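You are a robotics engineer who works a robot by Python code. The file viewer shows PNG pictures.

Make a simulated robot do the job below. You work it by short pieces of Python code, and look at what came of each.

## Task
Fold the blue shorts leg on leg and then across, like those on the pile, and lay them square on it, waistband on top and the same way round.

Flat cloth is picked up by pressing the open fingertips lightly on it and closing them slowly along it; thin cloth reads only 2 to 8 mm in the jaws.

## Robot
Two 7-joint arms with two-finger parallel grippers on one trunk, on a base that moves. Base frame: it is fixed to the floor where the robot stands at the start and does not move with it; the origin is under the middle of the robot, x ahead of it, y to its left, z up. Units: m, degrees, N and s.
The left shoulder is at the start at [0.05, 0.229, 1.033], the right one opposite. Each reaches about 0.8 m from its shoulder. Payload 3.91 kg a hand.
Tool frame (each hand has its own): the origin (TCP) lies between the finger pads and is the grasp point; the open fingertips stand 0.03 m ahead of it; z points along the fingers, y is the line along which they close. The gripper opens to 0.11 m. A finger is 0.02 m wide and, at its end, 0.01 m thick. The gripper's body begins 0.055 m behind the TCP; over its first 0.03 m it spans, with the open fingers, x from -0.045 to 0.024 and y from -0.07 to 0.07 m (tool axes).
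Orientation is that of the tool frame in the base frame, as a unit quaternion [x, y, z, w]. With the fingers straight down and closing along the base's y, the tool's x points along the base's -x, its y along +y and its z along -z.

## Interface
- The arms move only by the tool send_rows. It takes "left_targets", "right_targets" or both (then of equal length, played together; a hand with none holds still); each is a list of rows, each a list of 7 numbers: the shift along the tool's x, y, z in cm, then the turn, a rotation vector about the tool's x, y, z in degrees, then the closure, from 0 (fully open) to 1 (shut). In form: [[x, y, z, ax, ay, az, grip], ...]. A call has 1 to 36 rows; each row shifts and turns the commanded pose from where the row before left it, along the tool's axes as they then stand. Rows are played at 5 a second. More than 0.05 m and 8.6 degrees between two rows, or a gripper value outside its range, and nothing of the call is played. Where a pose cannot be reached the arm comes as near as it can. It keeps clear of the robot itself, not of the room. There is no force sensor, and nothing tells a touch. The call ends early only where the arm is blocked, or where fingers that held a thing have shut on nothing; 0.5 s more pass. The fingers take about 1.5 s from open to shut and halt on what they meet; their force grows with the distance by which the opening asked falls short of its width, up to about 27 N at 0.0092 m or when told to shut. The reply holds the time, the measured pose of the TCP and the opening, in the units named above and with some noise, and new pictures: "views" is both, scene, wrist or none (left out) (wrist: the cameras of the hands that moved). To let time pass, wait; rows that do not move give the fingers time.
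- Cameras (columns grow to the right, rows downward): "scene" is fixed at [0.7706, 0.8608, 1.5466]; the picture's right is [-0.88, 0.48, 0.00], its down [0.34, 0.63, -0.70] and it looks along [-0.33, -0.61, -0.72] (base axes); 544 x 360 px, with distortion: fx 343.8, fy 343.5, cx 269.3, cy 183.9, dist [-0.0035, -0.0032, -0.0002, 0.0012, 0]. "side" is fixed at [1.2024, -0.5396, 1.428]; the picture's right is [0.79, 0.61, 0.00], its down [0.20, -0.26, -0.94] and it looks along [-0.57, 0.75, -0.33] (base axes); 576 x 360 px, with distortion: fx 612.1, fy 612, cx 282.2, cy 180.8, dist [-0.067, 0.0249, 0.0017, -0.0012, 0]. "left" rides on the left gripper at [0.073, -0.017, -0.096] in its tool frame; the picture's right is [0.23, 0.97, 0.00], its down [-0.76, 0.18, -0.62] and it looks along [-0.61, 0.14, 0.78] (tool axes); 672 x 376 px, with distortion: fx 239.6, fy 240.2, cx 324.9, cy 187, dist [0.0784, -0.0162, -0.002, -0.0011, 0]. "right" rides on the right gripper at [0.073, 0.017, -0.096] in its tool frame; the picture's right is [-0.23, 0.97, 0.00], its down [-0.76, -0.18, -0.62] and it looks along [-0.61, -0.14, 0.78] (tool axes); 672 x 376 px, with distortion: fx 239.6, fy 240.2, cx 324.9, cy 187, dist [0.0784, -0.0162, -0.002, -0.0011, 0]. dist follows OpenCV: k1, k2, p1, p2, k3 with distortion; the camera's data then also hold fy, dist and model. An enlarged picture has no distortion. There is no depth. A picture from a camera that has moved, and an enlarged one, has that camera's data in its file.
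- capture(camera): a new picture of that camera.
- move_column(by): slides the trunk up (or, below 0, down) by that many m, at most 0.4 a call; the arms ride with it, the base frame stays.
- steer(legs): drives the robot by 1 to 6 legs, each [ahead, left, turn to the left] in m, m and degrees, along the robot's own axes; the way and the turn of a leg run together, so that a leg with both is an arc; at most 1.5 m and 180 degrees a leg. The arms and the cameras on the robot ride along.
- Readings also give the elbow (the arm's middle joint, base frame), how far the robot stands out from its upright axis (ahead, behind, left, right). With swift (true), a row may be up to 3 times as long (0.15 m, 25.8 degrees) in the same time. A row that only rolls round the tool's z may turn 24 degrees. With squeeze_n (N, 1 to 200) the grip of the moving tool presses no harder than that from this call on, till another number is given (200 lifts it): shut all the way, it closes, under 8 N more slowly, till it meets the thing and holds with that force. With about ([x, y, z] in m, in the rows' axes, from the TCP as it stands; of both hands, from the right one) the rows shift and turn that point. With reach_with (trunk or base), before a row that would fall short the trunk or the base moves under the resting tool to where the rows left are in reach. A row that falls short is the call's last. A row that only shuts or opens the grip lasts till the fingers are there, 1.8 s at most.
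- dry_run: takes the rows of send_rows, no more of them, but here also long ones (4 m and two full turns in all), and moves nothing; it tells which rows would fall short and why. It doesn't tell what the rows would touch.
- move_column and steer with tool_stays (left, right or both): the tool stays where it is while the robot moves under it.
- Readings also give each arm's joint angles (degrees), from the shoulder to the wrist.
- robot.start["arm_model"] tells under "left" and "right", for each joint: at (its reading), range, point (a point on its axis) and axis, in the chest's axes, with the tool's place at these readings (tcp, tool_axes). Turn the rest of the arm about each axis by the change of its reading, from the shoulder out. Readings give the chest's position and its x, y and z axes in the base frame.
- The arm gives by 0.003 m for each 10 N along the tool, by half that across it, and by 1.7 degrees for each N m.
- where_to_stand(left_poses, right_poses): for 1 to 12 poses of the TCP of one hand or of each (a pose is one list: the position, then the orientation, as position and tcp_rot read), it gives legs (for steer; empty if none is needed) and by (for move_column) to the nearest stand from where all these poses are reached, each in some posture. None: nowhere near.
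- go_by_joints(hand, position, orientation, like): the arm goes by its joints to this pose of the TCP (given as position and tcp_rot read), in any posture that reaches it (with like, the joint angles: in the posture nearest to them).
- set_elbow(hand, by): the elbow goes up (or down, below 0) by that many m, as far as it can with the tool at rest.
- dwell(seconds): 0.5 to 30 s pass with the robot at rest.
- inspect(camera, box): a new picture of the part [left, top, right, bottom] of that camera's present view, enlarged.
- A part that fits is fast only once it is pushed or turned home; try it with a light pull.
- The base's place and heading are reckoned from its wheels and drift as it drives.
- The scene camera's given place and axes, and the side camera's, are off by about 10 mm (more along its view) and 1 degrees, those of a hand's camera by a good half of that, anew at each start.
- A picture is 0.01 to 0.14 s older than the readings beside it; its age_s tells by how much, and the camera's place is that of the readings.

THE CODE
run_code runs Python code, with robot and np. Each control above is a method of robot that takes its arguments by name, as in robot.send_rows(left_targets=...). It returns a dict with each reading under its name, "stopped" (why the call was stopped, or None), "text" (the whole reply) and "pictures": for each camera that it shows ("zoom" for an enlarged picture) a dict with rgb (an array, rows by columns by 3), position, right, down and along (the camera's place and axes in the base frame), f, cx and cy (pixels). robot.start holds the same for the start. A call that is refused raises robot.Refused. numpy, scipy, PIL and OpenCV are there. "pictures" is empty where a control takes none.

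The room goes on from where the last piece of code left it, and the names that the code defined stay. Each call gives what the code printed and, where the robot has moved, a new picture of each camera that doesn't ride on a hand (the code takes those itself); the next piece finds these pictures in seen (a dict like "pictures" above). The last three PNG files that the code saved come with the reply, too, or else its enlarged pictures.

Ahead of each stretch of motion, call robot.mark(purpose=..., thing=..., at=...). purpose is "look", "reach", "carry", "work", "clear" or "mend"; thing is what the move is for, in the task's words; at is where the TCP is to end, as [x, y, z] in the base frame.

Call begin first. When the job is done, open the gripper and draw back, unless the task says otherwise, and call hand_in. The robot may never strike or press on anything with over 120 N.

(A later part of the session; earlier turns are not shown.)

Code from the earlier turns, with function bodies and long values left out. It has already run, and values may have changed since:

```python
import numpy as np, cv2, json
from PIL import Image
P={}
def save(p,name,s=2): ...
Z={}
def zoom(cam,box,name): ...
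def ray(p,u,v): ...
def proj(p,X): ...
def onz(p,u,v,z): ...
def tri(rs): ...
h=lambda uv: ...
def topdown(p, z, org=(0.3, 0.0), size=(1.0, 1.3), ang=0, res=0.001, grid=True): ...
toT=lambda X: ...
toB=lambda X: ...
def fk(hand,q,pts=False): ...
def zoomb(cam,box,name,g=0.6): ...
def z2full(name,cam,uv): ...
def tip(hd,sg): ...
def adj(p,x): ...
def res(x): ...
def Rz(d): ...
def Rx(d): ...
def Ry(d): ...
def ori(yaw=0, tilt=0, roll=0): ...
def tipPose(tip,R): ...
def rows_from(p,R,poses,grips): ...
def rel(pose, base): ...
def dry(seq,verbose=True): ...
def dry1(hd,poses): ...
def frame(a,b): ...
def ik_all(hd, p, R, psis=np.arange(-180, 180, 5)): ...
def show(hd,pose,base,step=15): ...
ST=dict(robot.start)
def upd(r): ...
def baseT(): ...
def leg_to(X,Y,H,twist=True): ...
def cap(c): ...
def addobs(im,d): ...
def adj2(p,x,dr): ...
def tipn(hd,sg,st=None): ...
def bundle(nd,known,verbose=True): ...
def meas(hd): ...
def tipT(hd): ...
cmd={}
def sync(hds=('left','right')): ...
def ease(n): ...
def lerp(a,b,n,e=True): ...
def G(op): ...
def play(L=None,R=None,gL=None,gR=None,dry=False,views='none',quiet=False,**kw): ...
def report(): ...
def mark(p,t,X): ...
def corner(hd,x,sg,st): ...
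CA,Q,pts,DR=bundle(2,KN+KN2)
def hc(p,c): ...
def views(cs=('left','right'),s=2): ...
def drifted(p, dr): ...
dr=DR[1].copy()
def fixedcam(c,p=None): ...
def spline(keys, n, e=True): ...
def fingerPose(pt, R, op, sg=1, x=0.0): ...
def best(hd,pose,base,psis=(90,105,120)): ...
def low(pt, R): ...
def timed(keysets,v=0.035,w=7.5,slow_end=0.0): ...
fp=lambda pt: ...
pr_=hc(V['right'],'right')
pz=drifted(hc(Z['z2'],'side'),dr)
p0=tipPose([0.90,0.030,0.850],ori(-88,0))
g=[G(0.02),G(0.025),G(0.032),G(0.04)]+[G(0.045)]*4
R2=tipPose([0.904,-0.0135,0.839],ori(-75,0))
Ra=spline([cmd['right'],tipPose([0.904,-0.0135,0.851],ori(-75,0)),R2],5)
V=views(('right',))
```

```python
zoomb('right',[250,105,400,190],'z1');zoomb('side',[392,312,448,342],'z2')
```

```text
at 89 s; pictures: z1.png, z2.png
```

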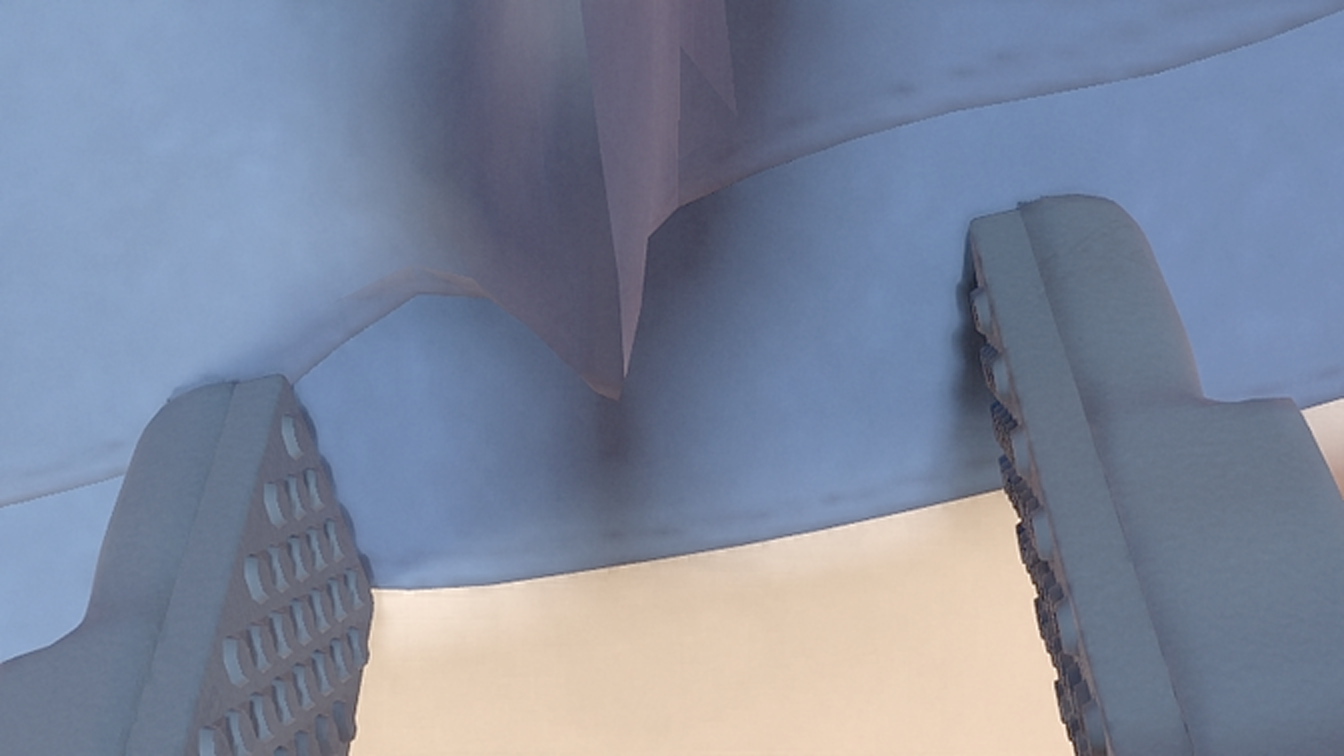

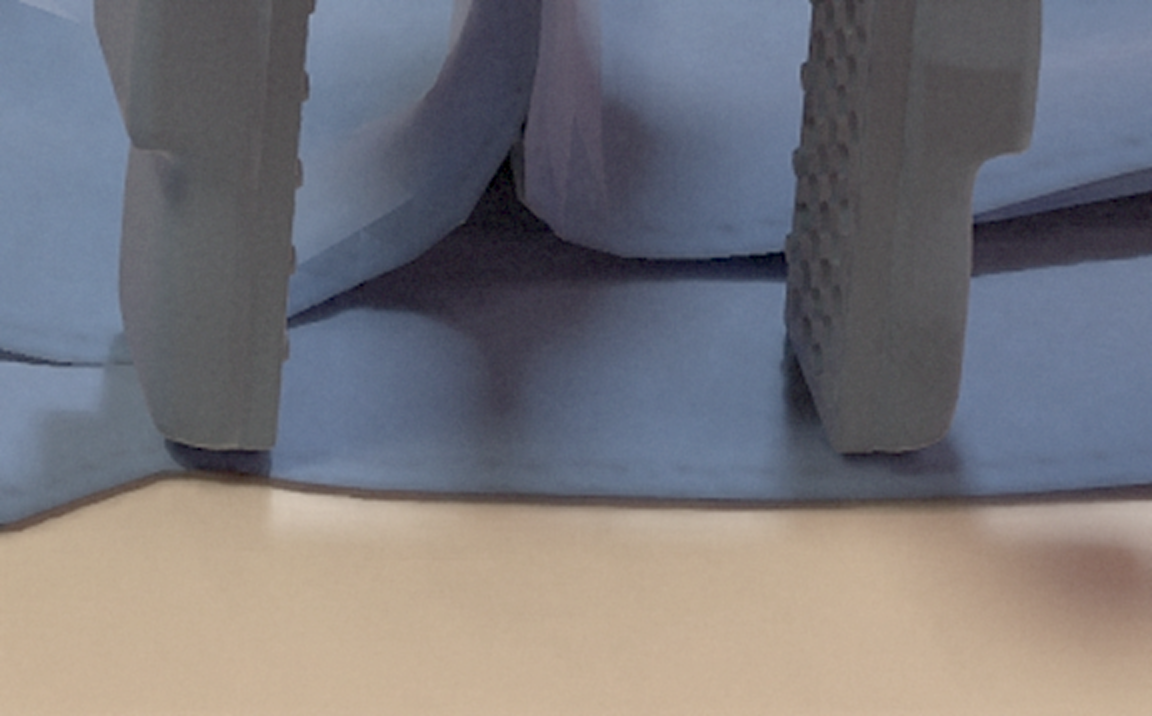

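```python
Ro=ori(-76,0)
Ra=[tipPose([0.904,-0.0135,0.846],Ro),tipPose([0.906,-0.015,0.850],Ro),tipPose([0.9105,-0.016,0.850],Ro),tipPose([0.911,-0.0155,0.845],Ro),tipPose([0.911,-0.0155,0.8385],Ro)]
r=play(None,Ra)
zoomb('right',[250,105,400,190],'z1');zoomb('side',[392,312,448,342],'z2')
```

```text
t 90.0 base [ 0.4078  0.004  27.6   ] chest z 1.135
left tip [0.8932 0.2244 0.8488] err mm [-0.1 -1.5  2.3] ang 0.5 open 0.008 q [87.3, 0.3, -99.5, 58.8, 92.5, -80.1, -57.3] elbow [0.629 0.36  1.117]
right tip [ 0.9101 -0.0157  0.8425] err mm [-0.8 -0.4  4. ] ang 0.5 open 0.0452 q [96.7, 54.3, -112.2, 107.4, -90.9, 72.4, -23.9] elbow [ 0.842 -0.296  1.151]
at 90 s; pictures: scene, side, z1.png, z2.png
```

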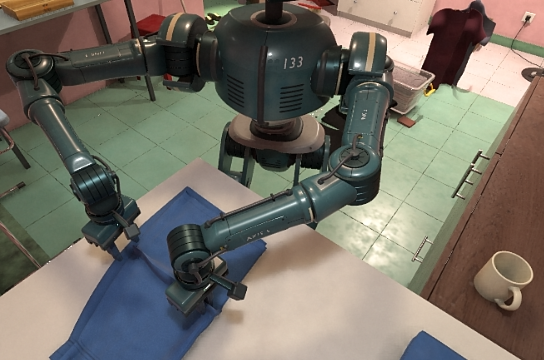

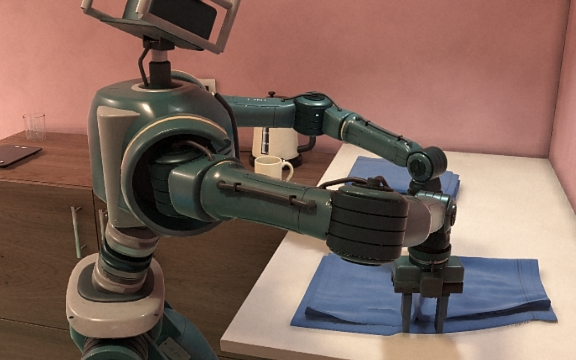

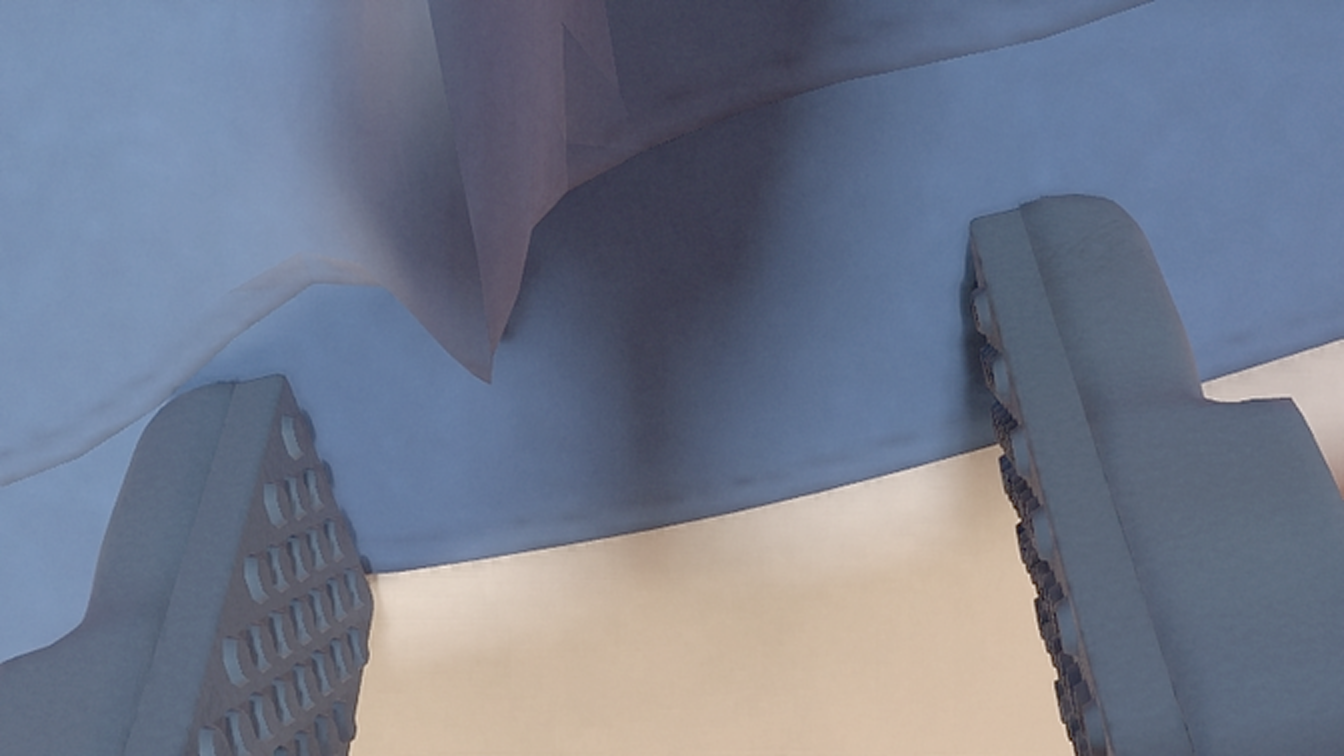

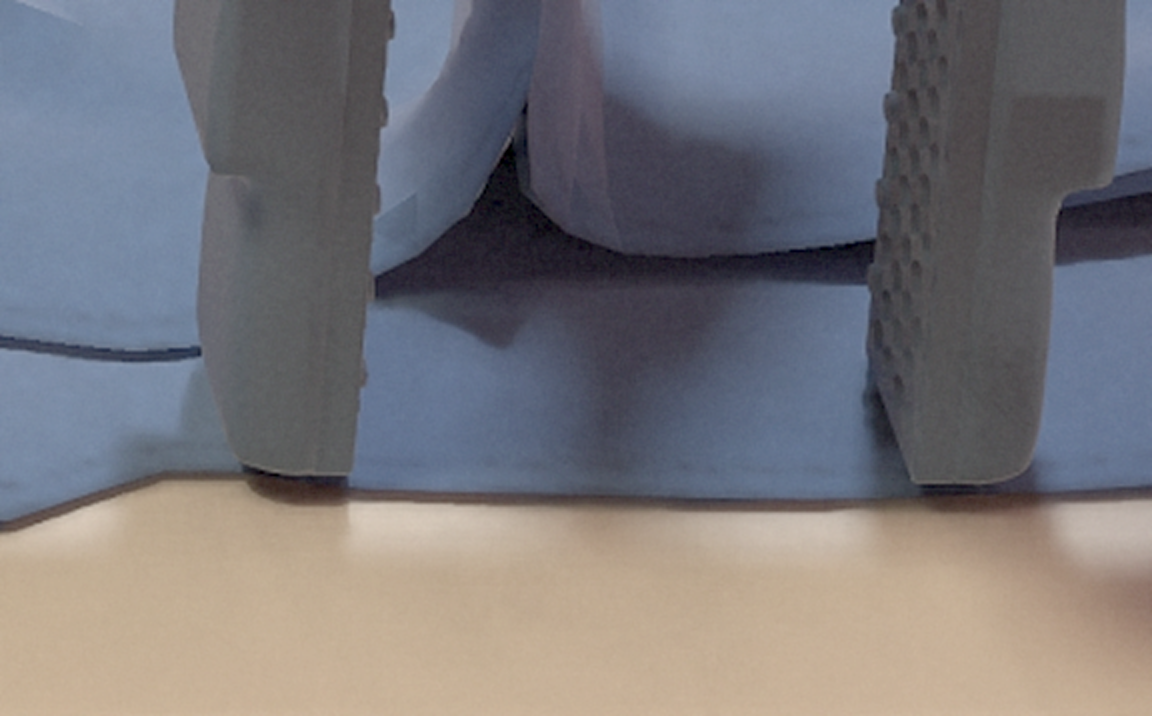

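```python
mark('work','blue shorts, pinch along the fold across',[0.911,-0.0155,0.872])
R2=tipPose([0.911,-0.0155,0.840],Ro)
g=[G(o) for o in (0.039,0.032,0.025,0.018,0.012)]+[1.0]
r=play(None,[R2]*len(g),None,g)
zoomb('right',[200,70,460,215],'z1');zoomb('side',[370,270,480,339],'z2');zoomb('side',[276,210,576,350],'z4')
```

```text
t 96.9 base [ 0.4078  0.004  27.6   ] chest z 1.1348
left tip [0.8932 0.2244 0.8487] err mm [-0.  -1.6  2.2] ang 0.5 open 0.008 q [87.3, 0.3, -99.5, 58.9, 92.6, -80.1, -57.3] elbow [0.629 0.36  1.117]
right tip [ 0.91   -0.0155  0.8429] err mm [-1.  -0.   2.9] ang 0.3 open 0.0048 q [96.8, 54.0, -112.2, 107.4, -91.0, 72.9, -24.0] elbow [ 0.843 -0.295  1.151]
at 98 s; pictures: scene, side, z1.png, z2.png, z4.png
```

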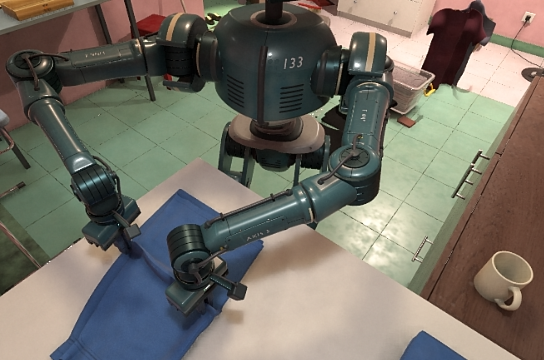

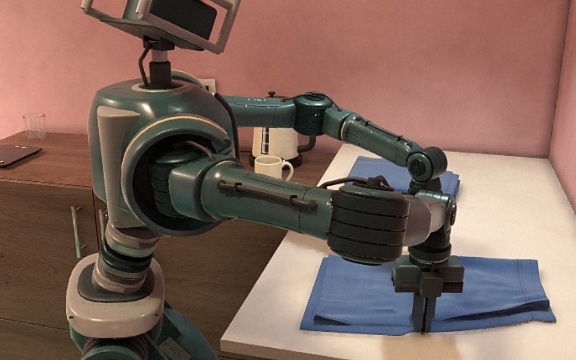

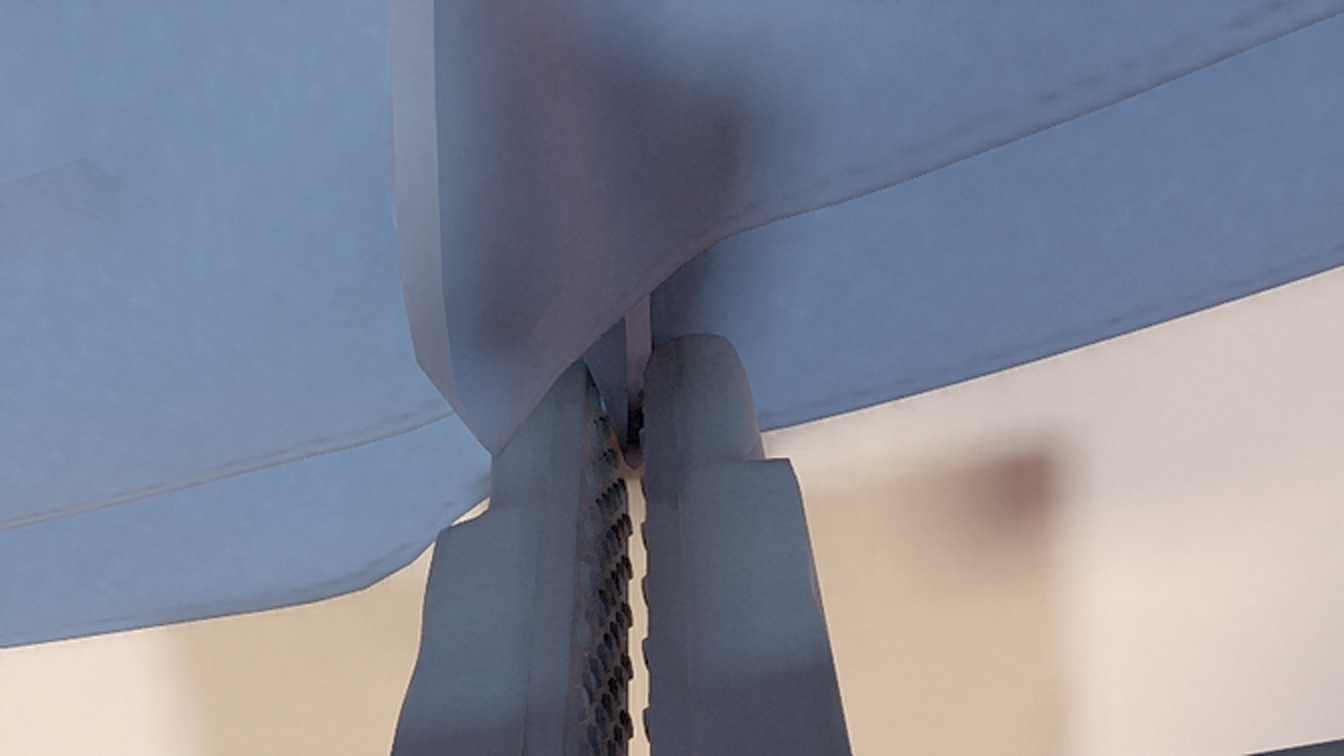

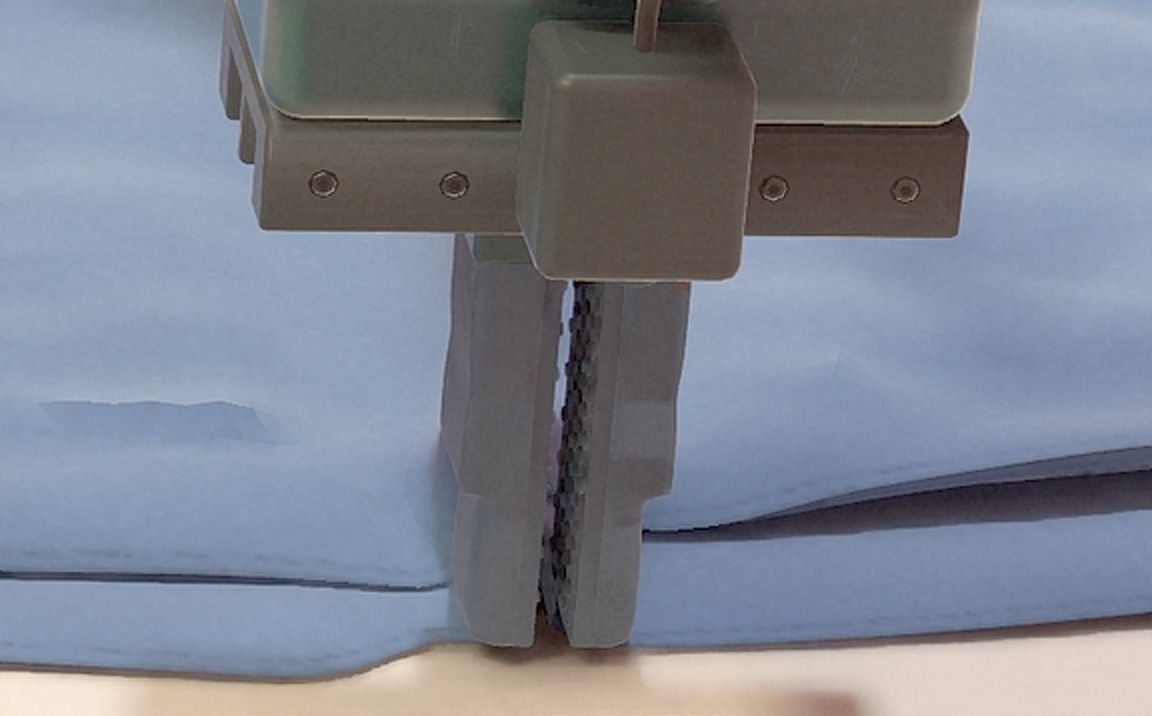

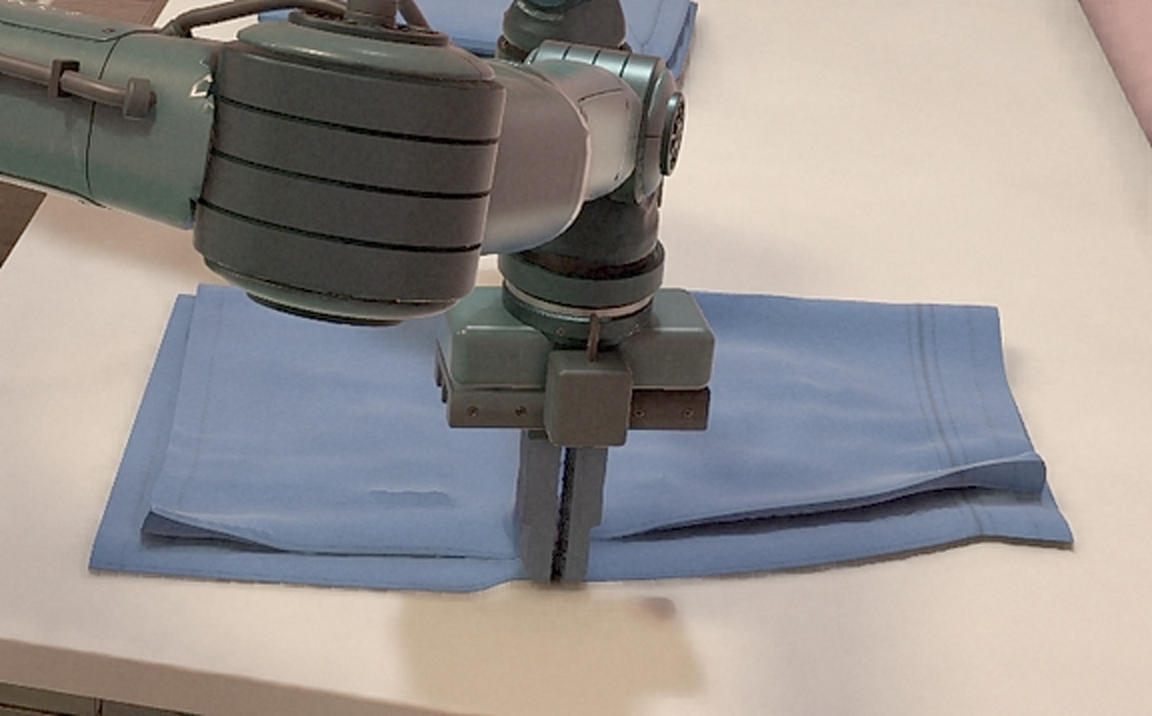

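```python
mark('work','blue shorts, fold across by lifting the middle',[0.90,0.0,1.15])
kL=[cmd['left'],tipPose([0.893,0.225,0.89],ori(-88,0)),tipPose([0.89,0.225,0.975],ori(-86,0))]
kR=[cmd['right'],tipPose([0.910,-0.015,0.886],ori(-79,0)),tipPose([0.908,-0.014,0.98],ori(-84,0))]
La,Ra=timed([kL,kR],v=0.014);print(len(La))
r=play(La,Ra)
V=views(('left','right'));zoomb('side',[276,180,576,350],'z4')
```

```text
13
t 100.9 base [ 0.4078  0.004  27.6   ] chest z 1.1326
left tip [0.8909 0.2242 0.976 ] err mm [ 1.  -0.8  1. ] ang 0.3 open 0.008 q [99.2, 1.0, -93.1, 59.7, 99.3, -92.2, -55.2] elbow [0.624 0.362 1.181]
right tip [ 0.9084 -0.0146  0.9801] err mm [ 0.5 -0.8  0.1] ang 0.4 open 0.0046 q [112.3, 55.2, -105.6, 108.1, -77.0, 88.8, -17.7] elbow [ 0.831 -0.307  1.201]
at 101 s; pictures: scene, side, left.png, right.png, z4.png
```

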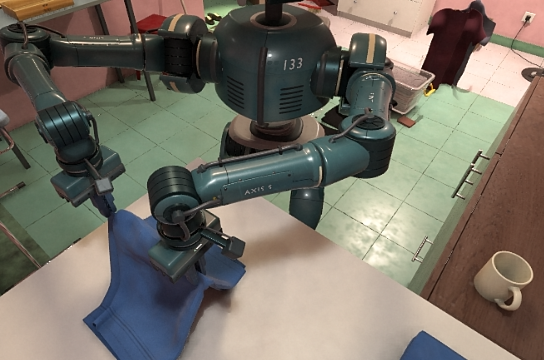

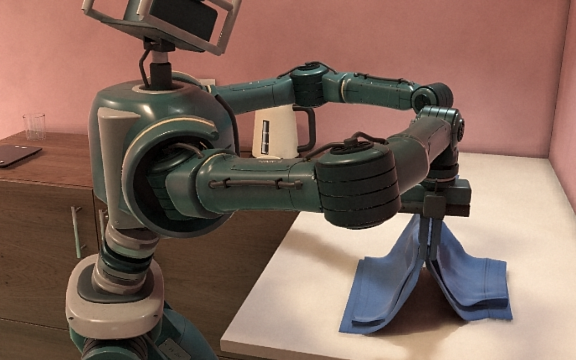

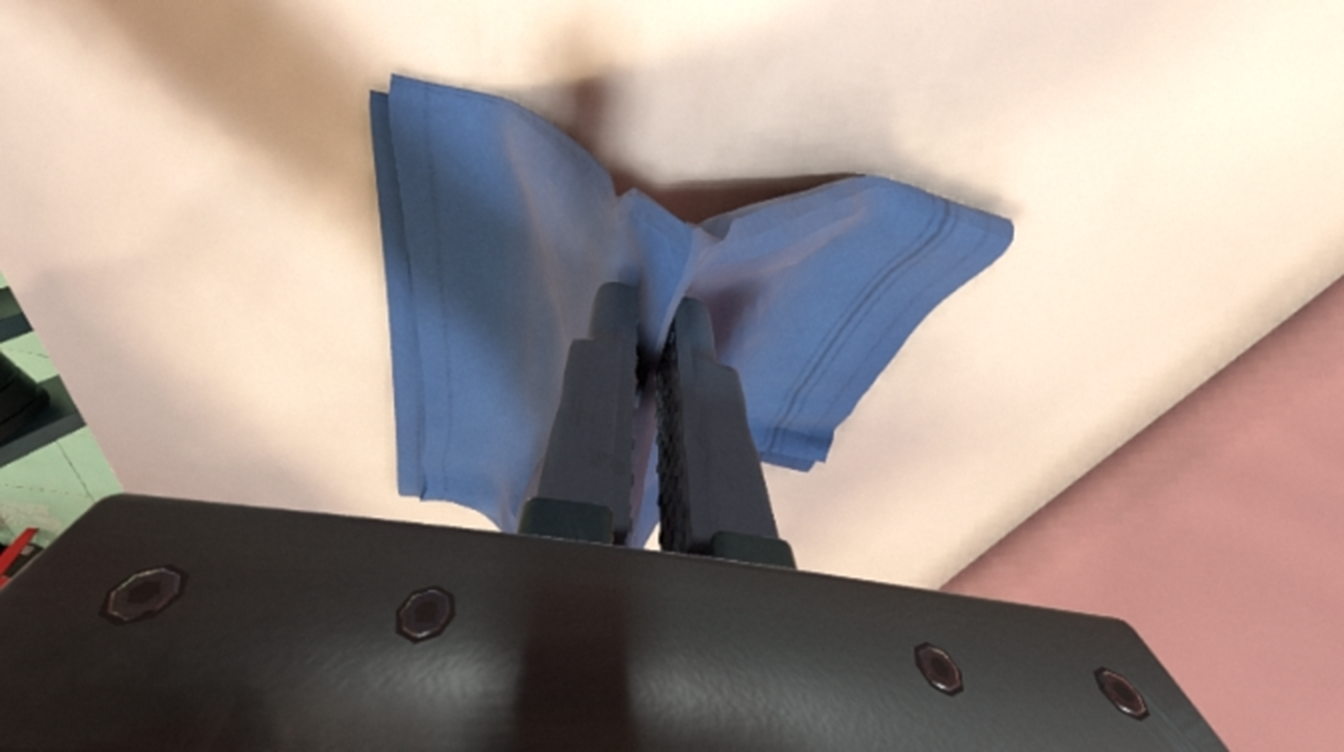

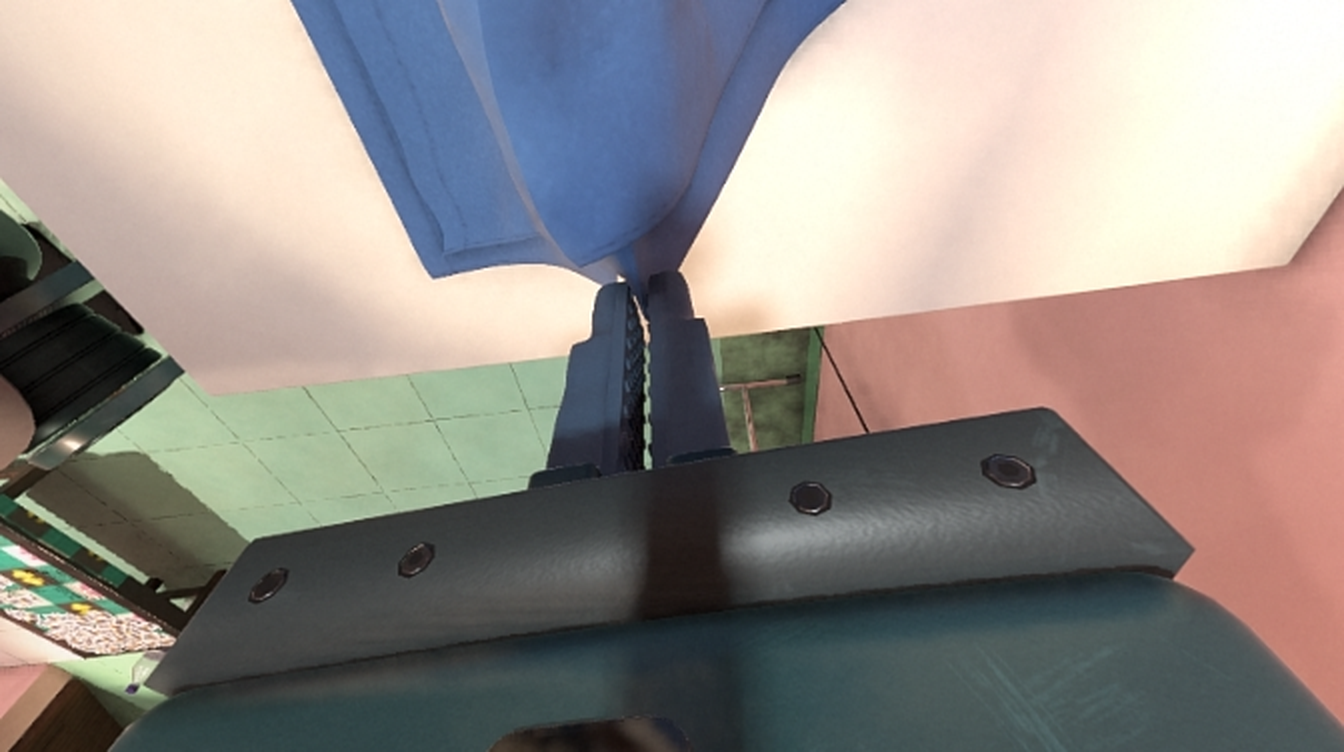

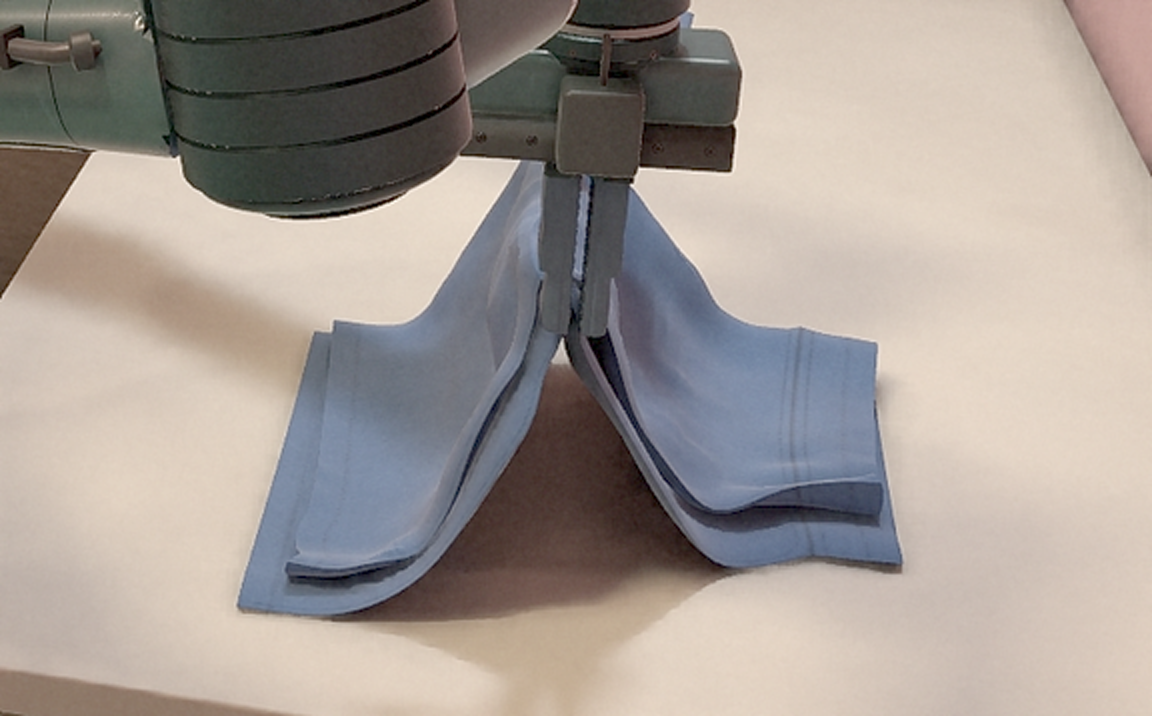

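```python
SP=0.2395
def pair(M,al,roll,dz=0.003,sp=None):
    sp=sp or SP;d=Rz(al)@[sp/2,0,0];M=np.array(M,float)
    return tipPose(M-d,ori(al,0,roll)),tipPose(M+d+[0,0,dz],ori(al+2,0,roll))
def asnow(pose,bf):
    b=baseT();lift=ST['chest position'][2]-1.033
    p,R=rel(pose,bf);return Rz(b[2])@p+[b[0],b[1],lift],Rz(b[2])@R
b=baseT()
for lift in(0.15,0.22):
  for hdg in(55,62):
    b4=(0.405,0.215,hdg,lift)
    print('== lift',lift,'heading',hdg)
    seq=[pair([0.80,0.70,1.145],-20,30),pair([0.82,0.83,1.135],0,55),pair([0.82,0.82,1.09],0,58),pair([0.82,0.72,1.0],0,58),pair([0.82,0.605,0.905],0,58)]
    for i in(1,4):print('  L',best('left',seq[i][0],b4,(75,105,135)));print('  R',best('right',seq[i][1],b4,(75,105,135)))
    L=[asnow(s[0],b4) for s in seq];R=[asnow(s[1],b4) for s in seq]
    print(play(L,R,dry=True))
```

```text
== lift 0.15 heading 55
  L d=0.530 75:[89, 7, -73, 67, 26, -102, -10] | 105:[105, 8, -100, 67, 52, -92, 3] | 135:[120, 1, -127, 67, 76, -77, 10]
  R d=0.623 
  L d=0.483 105:[85, -12, -115, 83, 46, -107, 45] | 135:[101, -23, -133, 83, 70, -90, 55]
  R d=0.466 75:[48, 52, -58, 88, -103, 29, -104] | 105:[82, 54, -108, 88, -86, 8, -99]
right hand would fall short: row 2 (row 2: the arm is stretched; short by 0.014 m and 3.0 degrees; another posture of the arm reaches the last pose; with reach_with the robot looks for a place from which the rows are in reach)
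== lift 0.15 heading 62
  L d=0.558 75:[90, -5, -73, 56, 25, -96, -13] | 105:[104, -4, -99, 56, 52, -87, -2] | 135:[117, -9, -124, 56, 78, -74, 4]
  R d=0.595 75:[94, 20, -75, 34, -83, 50, -113] | 105:[103, 20, -107, 34, -51, 42, -117] | 135:[110, 16, -138, 34, -14, 37, -129]
  L d=0.503 75:[65, -14, -97, 77, 15, -113, 23] | 105:[84, -19, -115, 77, 44, -104, 40]
  R d=0.443 75:[33, 60, -43, 95, -106, 29, -101] | 105:[80, 66, -106, 95, -102, 7, -84]
every row is in reach
== lift 0.22 heading 55
  L d=0.525 75:[82, 8, -76, 69, 22, -99, -5] | 105:[99, 8, -103, 69, 48, -89, 9] | 135:[114, 1, -130, 69, 71, -74, 18]
  R d=0.618 
  L d=0.511 75:[60, -8, -100, 74, 13, -110, 30] | 105:[76, -15, -121, 74, 42, -101, 47]
  R d=0.494 75:[43, 47, -59, 80, -96, 22, -117] | 105:[71, 50, -104, 80, -44, 3, -146] | 135:[93, 39, -143, 80, 92, 18, 101]
right hand would fall short: row 2 (row 2: the arm is stretched; short by 0.007 m and 1.0 degrees; another posture of the arm reaches the last pose; with reach_with the robot looks for a place from which the rows are in reach)
== lift 0.22 heading 62
  L d=0.552 75:[84, -3, -77, 58, 22, -93, -8] | 105:[98, -3, -102, 58, 48, -85, 4] | 135:[111, -9, -127, 58, 73, -72, 12]
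  R d=0.590 75:[86, 22, -74, 38, -85, 43, -113] | 105:[96, 22, -106, 38, -52, 34, -119] | 135:[105, 17, -138, 38, -10, 29, -134]
  L d=0.530 75:[59, -16, -102, 67, 12, -105, 27] | 105:[75, -22, -122, 67, 40, -98, 42]
  R d=0.472 75:[29, 54, -45, 86, -101, 22, -113] | 105:[65, 61, -98, 86, -81, 2, -111] | 135:[95, 50, -146, 86, 99, 19, 91]
every row is in reach
at 101 s; pictures: scene, side
```

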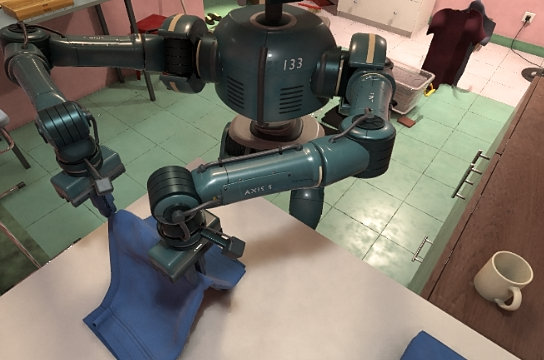

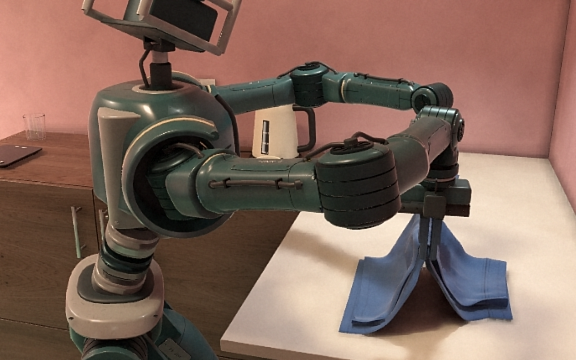

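```python
rs=[]
def torobot(o,d,bx,lift,mir):
    Rb=Rz(bx[2]);o2=Rb.T@(toT(o)-[bx[0],bx[1],lift]);d2=Rb.T@toT(d)
    if mir:o2=o2*[1,-1,1];d2=d2*[1,-1,1]
    return o2,d2
rs.append(torobot(*ray(hc(Z['hipA'],'scene'),*h((908,512))),(0,0,-22),0,True))
rs.append(torobot(*ray(drifted(hc(P['side'],'side'),DR[0]),*h((228,640))),(0.3183,0.1764,27.3),0.1,False))
rs.append(torobot(*ray(drifted(hc(P['side'],'side'),DR[1]),*h((337,628))),(0.4132,0.227,28),0.1,False))
print('hip',tri(rs))
for lift,hdg,X in((0.10,55,0.395),(0.13,56,0.395),(0.10,50,0.405)):
    b4=(X,0.218,hdg,lift)
    print('== lift',lift,'heading',hdg)
    seq=[pair([0.80,0.70,1.145],-20,45),pair([0.82,0.81,1.125],0,68),pair([0.82,0.80,1.08],0,68),pair([0.82,0.71,0.99],0,62),pair([0.82,0.605,0.905],0,55)]
    for i in(1,4):print('  L',best('left',seq[i][0],b4,(75,105,135)));print('  R',best('right',seq[i][1],b4,(75,105,135)))
    L=[asnow(s[0],b4) for s in seq];R=[asnow(s[1],b4) for s in seq]
    print(play(L,R,dry=True))
```

```text
hip (array([-0.0888, -0.2068,  0.6994]), [np.float64(0.01816469615471351), np.float64(0.009864853041271451), np.float64(0.008384771502516467)])
== lift 0.1 heading 55
  L d=0.517 75:[88, 4, -73, 72, 12, -106, -11] | 105:[105, 5, -99, 72, 40, -99, 6] | 135:[121, -1, -124, 72, 64, -85, 17]
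  R d=0.590 75:[93, 18, -74, 38, -74, 38, -119] | 105:[103, 18, -106, 38, -38, 30, -129] | 135:[111, 13, -137, 38, 8, 28, -149]
  L d=0.476 105:[91, -11, -109, 85, 51, -108, 41] | 135:[109, -20, -127, 85, 75, -90, 50]
  R d=0.458 75:[56, 54, -59, 90, -101, 37, -100] | 105:[92, 56, -111, 90, -80, 16, -100]
every row is in reach
== lift 0.13 heading 56
  L d=0.518 75:[85, 3, -75, 72, 10, -105, -8] | 105:[103, 4, -100, 72, 38, -98, 8] | 135:[119, -3, -125, 72, 62, -84, 20]
  R d=0.582 75:[89, 21, -74, 43, -76, 35, -118] | 105:[100, 21, -106, 43, -39, 26, -129] | 135:[110, 16, -137, 43, 13, 24, -155]
  L d=0.487 105:[87, -13, -112, 82, 49, -106, 42] | 135:[105, -23, -130, 82, 73, -88, 51]
  R d=0.462 75:[51, 54, -57, 89, -102, 35, -103] | 105:[87, 57, -109, 89, -82, 13, -101]
every row is in reach
== lift 0.1 heading 50
  L d=0.489 75:[87, 13, -72, 81, 12, -111, -10] | 105:[107, 14, -100, 81, 40, -103, 9] | 135:[125, 7, -127, 81, 64, -87, 21]
  R d=0.604 75:[94, 6, -74, 25, -68, 40, -128] | 105:[100, 6, -104, 25, -33, 35, -134] | 135:[106, 3, -134, 25, 6, 33, -146]
  L d=0.451 105:[91, -4, -110, 93, 53, -111, 46] | 135:[110, -14, -128, 93, 75, -91, 55]
  R d=0.470 75:[62, 47, -66, 87, -101, 37, -100] | 105:[91, 47, -110, 87, -79, 16, -100] | 135:[112, 35, -147, 87, 56, 8, 146]
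every row is in reach
at 101 s; pictures: scene, side
```

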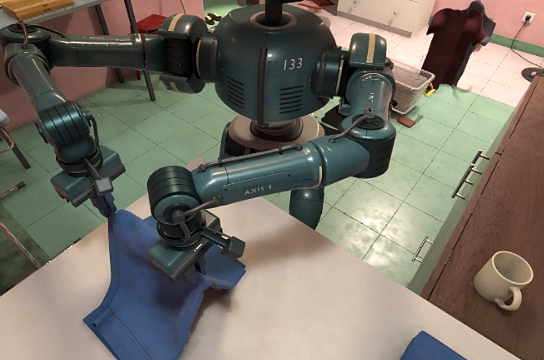

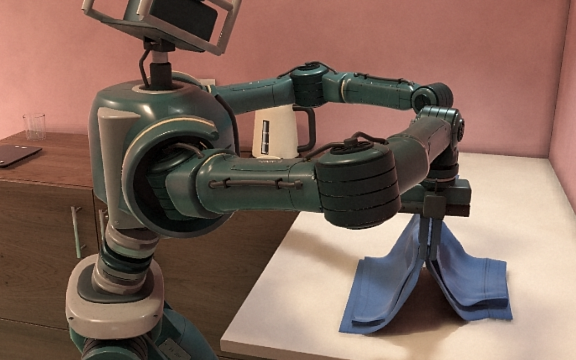

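```python
mark('work','blue shorts, fold across by lifting the middle',[0.91,0.01,1.175])
ks=[pair([0.898,0.105,1.04],-86,0),pair([0.895,0.108,1.10],-84,5),pair([0.89,0.12,1.145],-74,15)]
La,Ra=timed([[cmd['left']]+[k[0] for k in ks],[cmd['right']]+[k[1] for k in ks]],v=0.016,w=4);print(len(La))
t=play(La,Ra,dry=True);print(t)
if t.startswith('every'):
    r=play(La,Ra)
    V=views(('left','right','side'))
```

```text
14
every row is in reach
t 104.4 base [ 0.4078  0.0039 27.6   ] chest z 1.1321
left tip [0.858  0.2343 1.1453] err mm [ 1.  -0.8  0.3] ang 0.1 open 0.008 q [117.2, 10.4, -86.5, 74.5, 101.5, -96.0, -35.8] elbow [0.571 0.392 1.274]
right tip [0.9242 0.0042 1.1482] err mm [ 1.2 -0.7  0.2] ang 0.4 open 0.0044 q [127.5, 49.8, -95.7, 101.1, -74.9, 100.4, -28.8] elbow [ 0.814 -0.292  1.262]
at 105 s; pictures: scene, side, left.png, right.png, side.png
```

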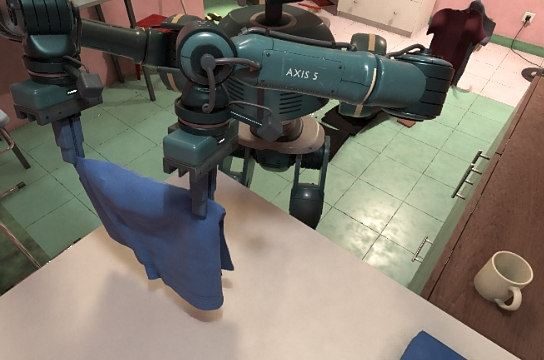

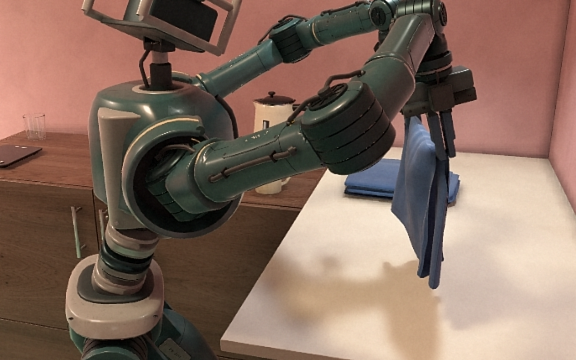

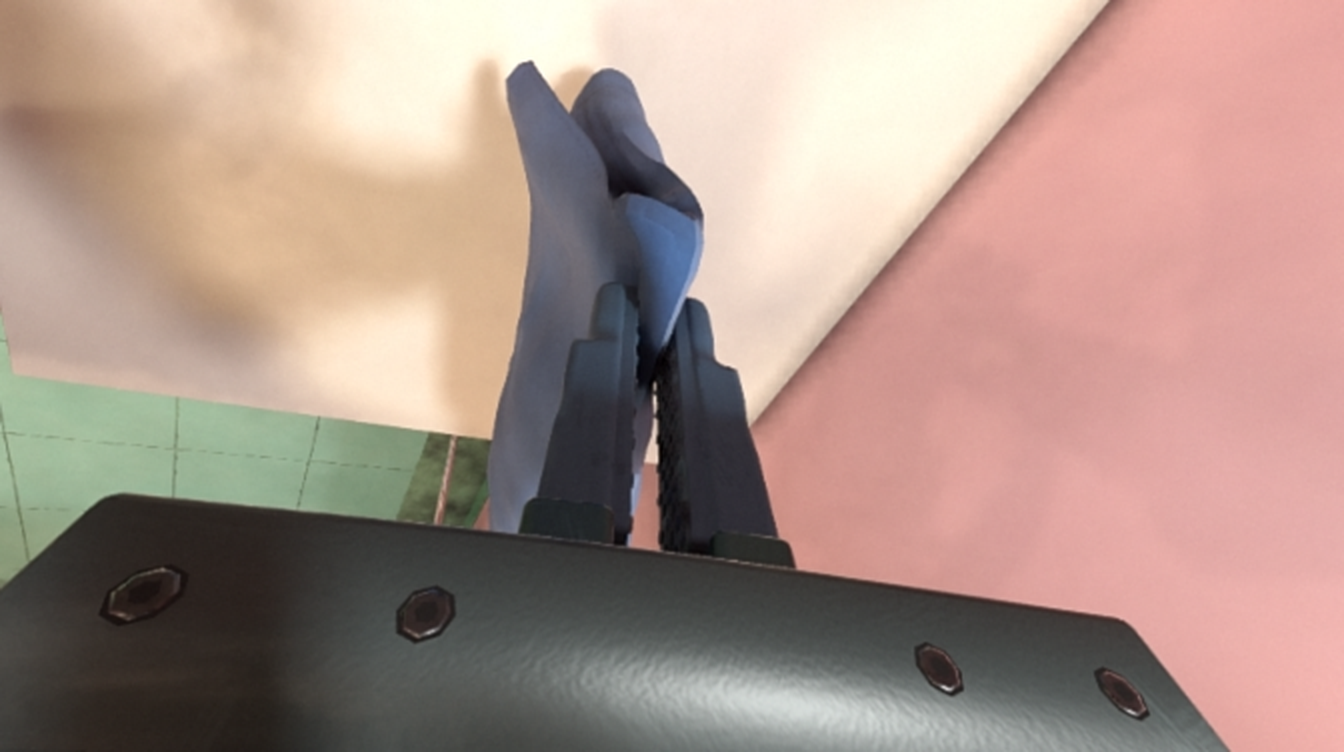

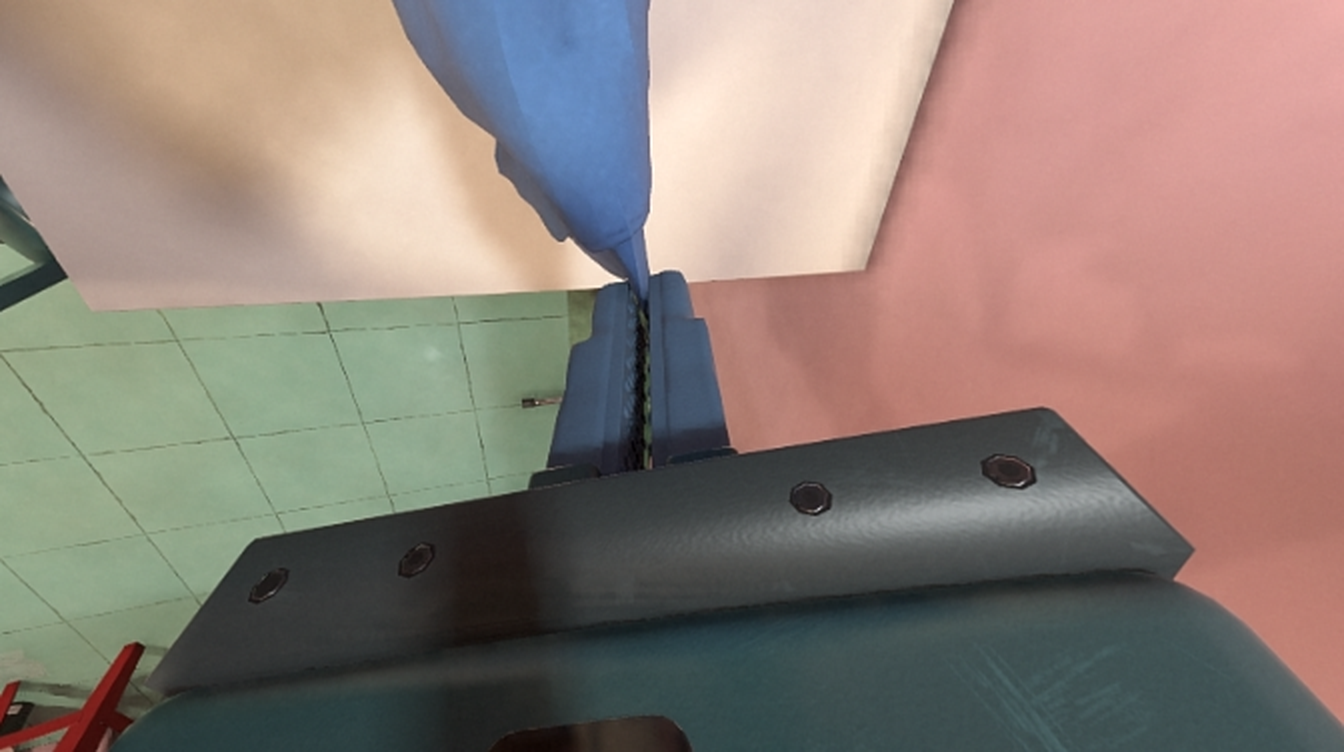

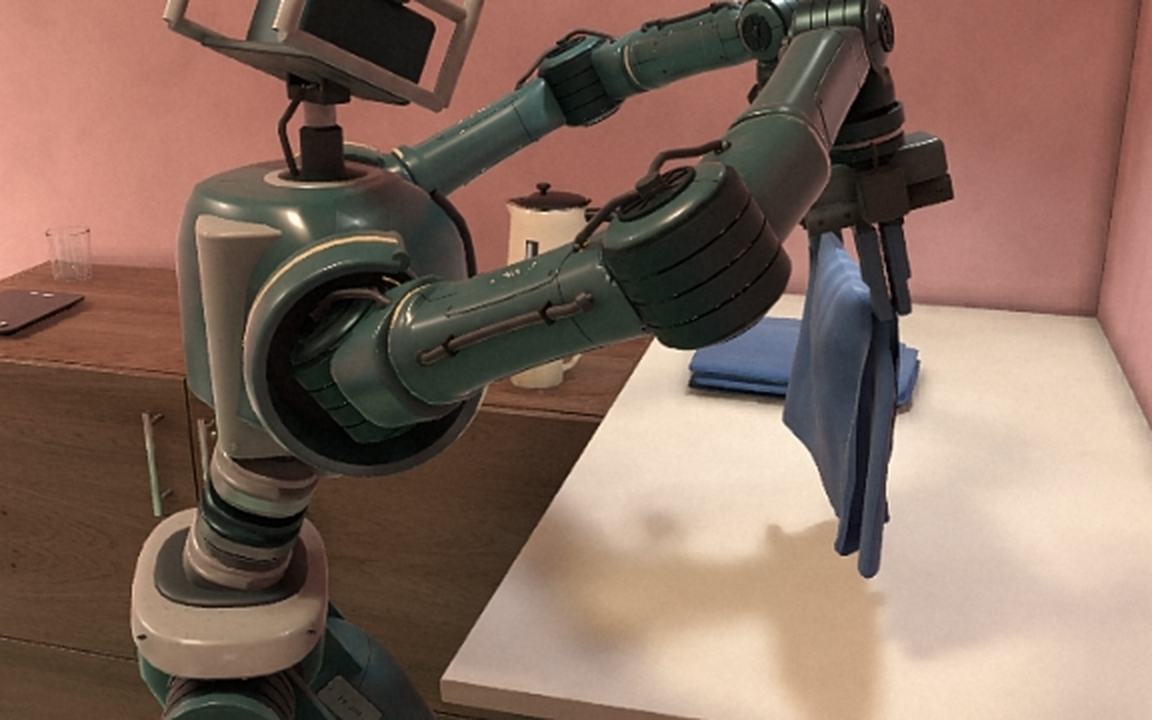

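```python
zoomb('right',[270,100,380,162],'z0')
mark('carry','folded blue shorts to the pile',[0.94,0.80,1.12])
lg=leg_to(0.395,0.218,55);print(lg)
r=upd(robot.steer(legs=[lg]));print(r['stopped']);sync();report()
zoomb('right',[270,100,380,162],'z1')
V=views(('left','side'))
```

```text
[0.1329561911536628, 0.17086864471637586, 27.4]
stopped in leg 1: the robot was blocked (the scanner: something stands in the base's way); the commanded pose is now the measured one
t 110.4 base [ 0.4096  0.0374 31.3   ] chest z 1.1321
left tip [0.8477 0.2899 1.1451] err mm [0. 0. 0.] ang 0.0 open 0.008 q [117.2, 10.4, -86.5, 74.4, 101.6, -96.0, -35.9] elbow [0.552 0.429 1.274]
right tip [0.9273 0.0645 1.1486] err mm [0. 0. 0.] ang 0.0 open 0.0044 q [127.5, 49.7, -95.7, 101.1, -74.8, 100.5, -28.7] elbow [ 0.836 -0.237  1.262]
at 110 s; pictures: scene, side, z1.png, left.png, side.png
```

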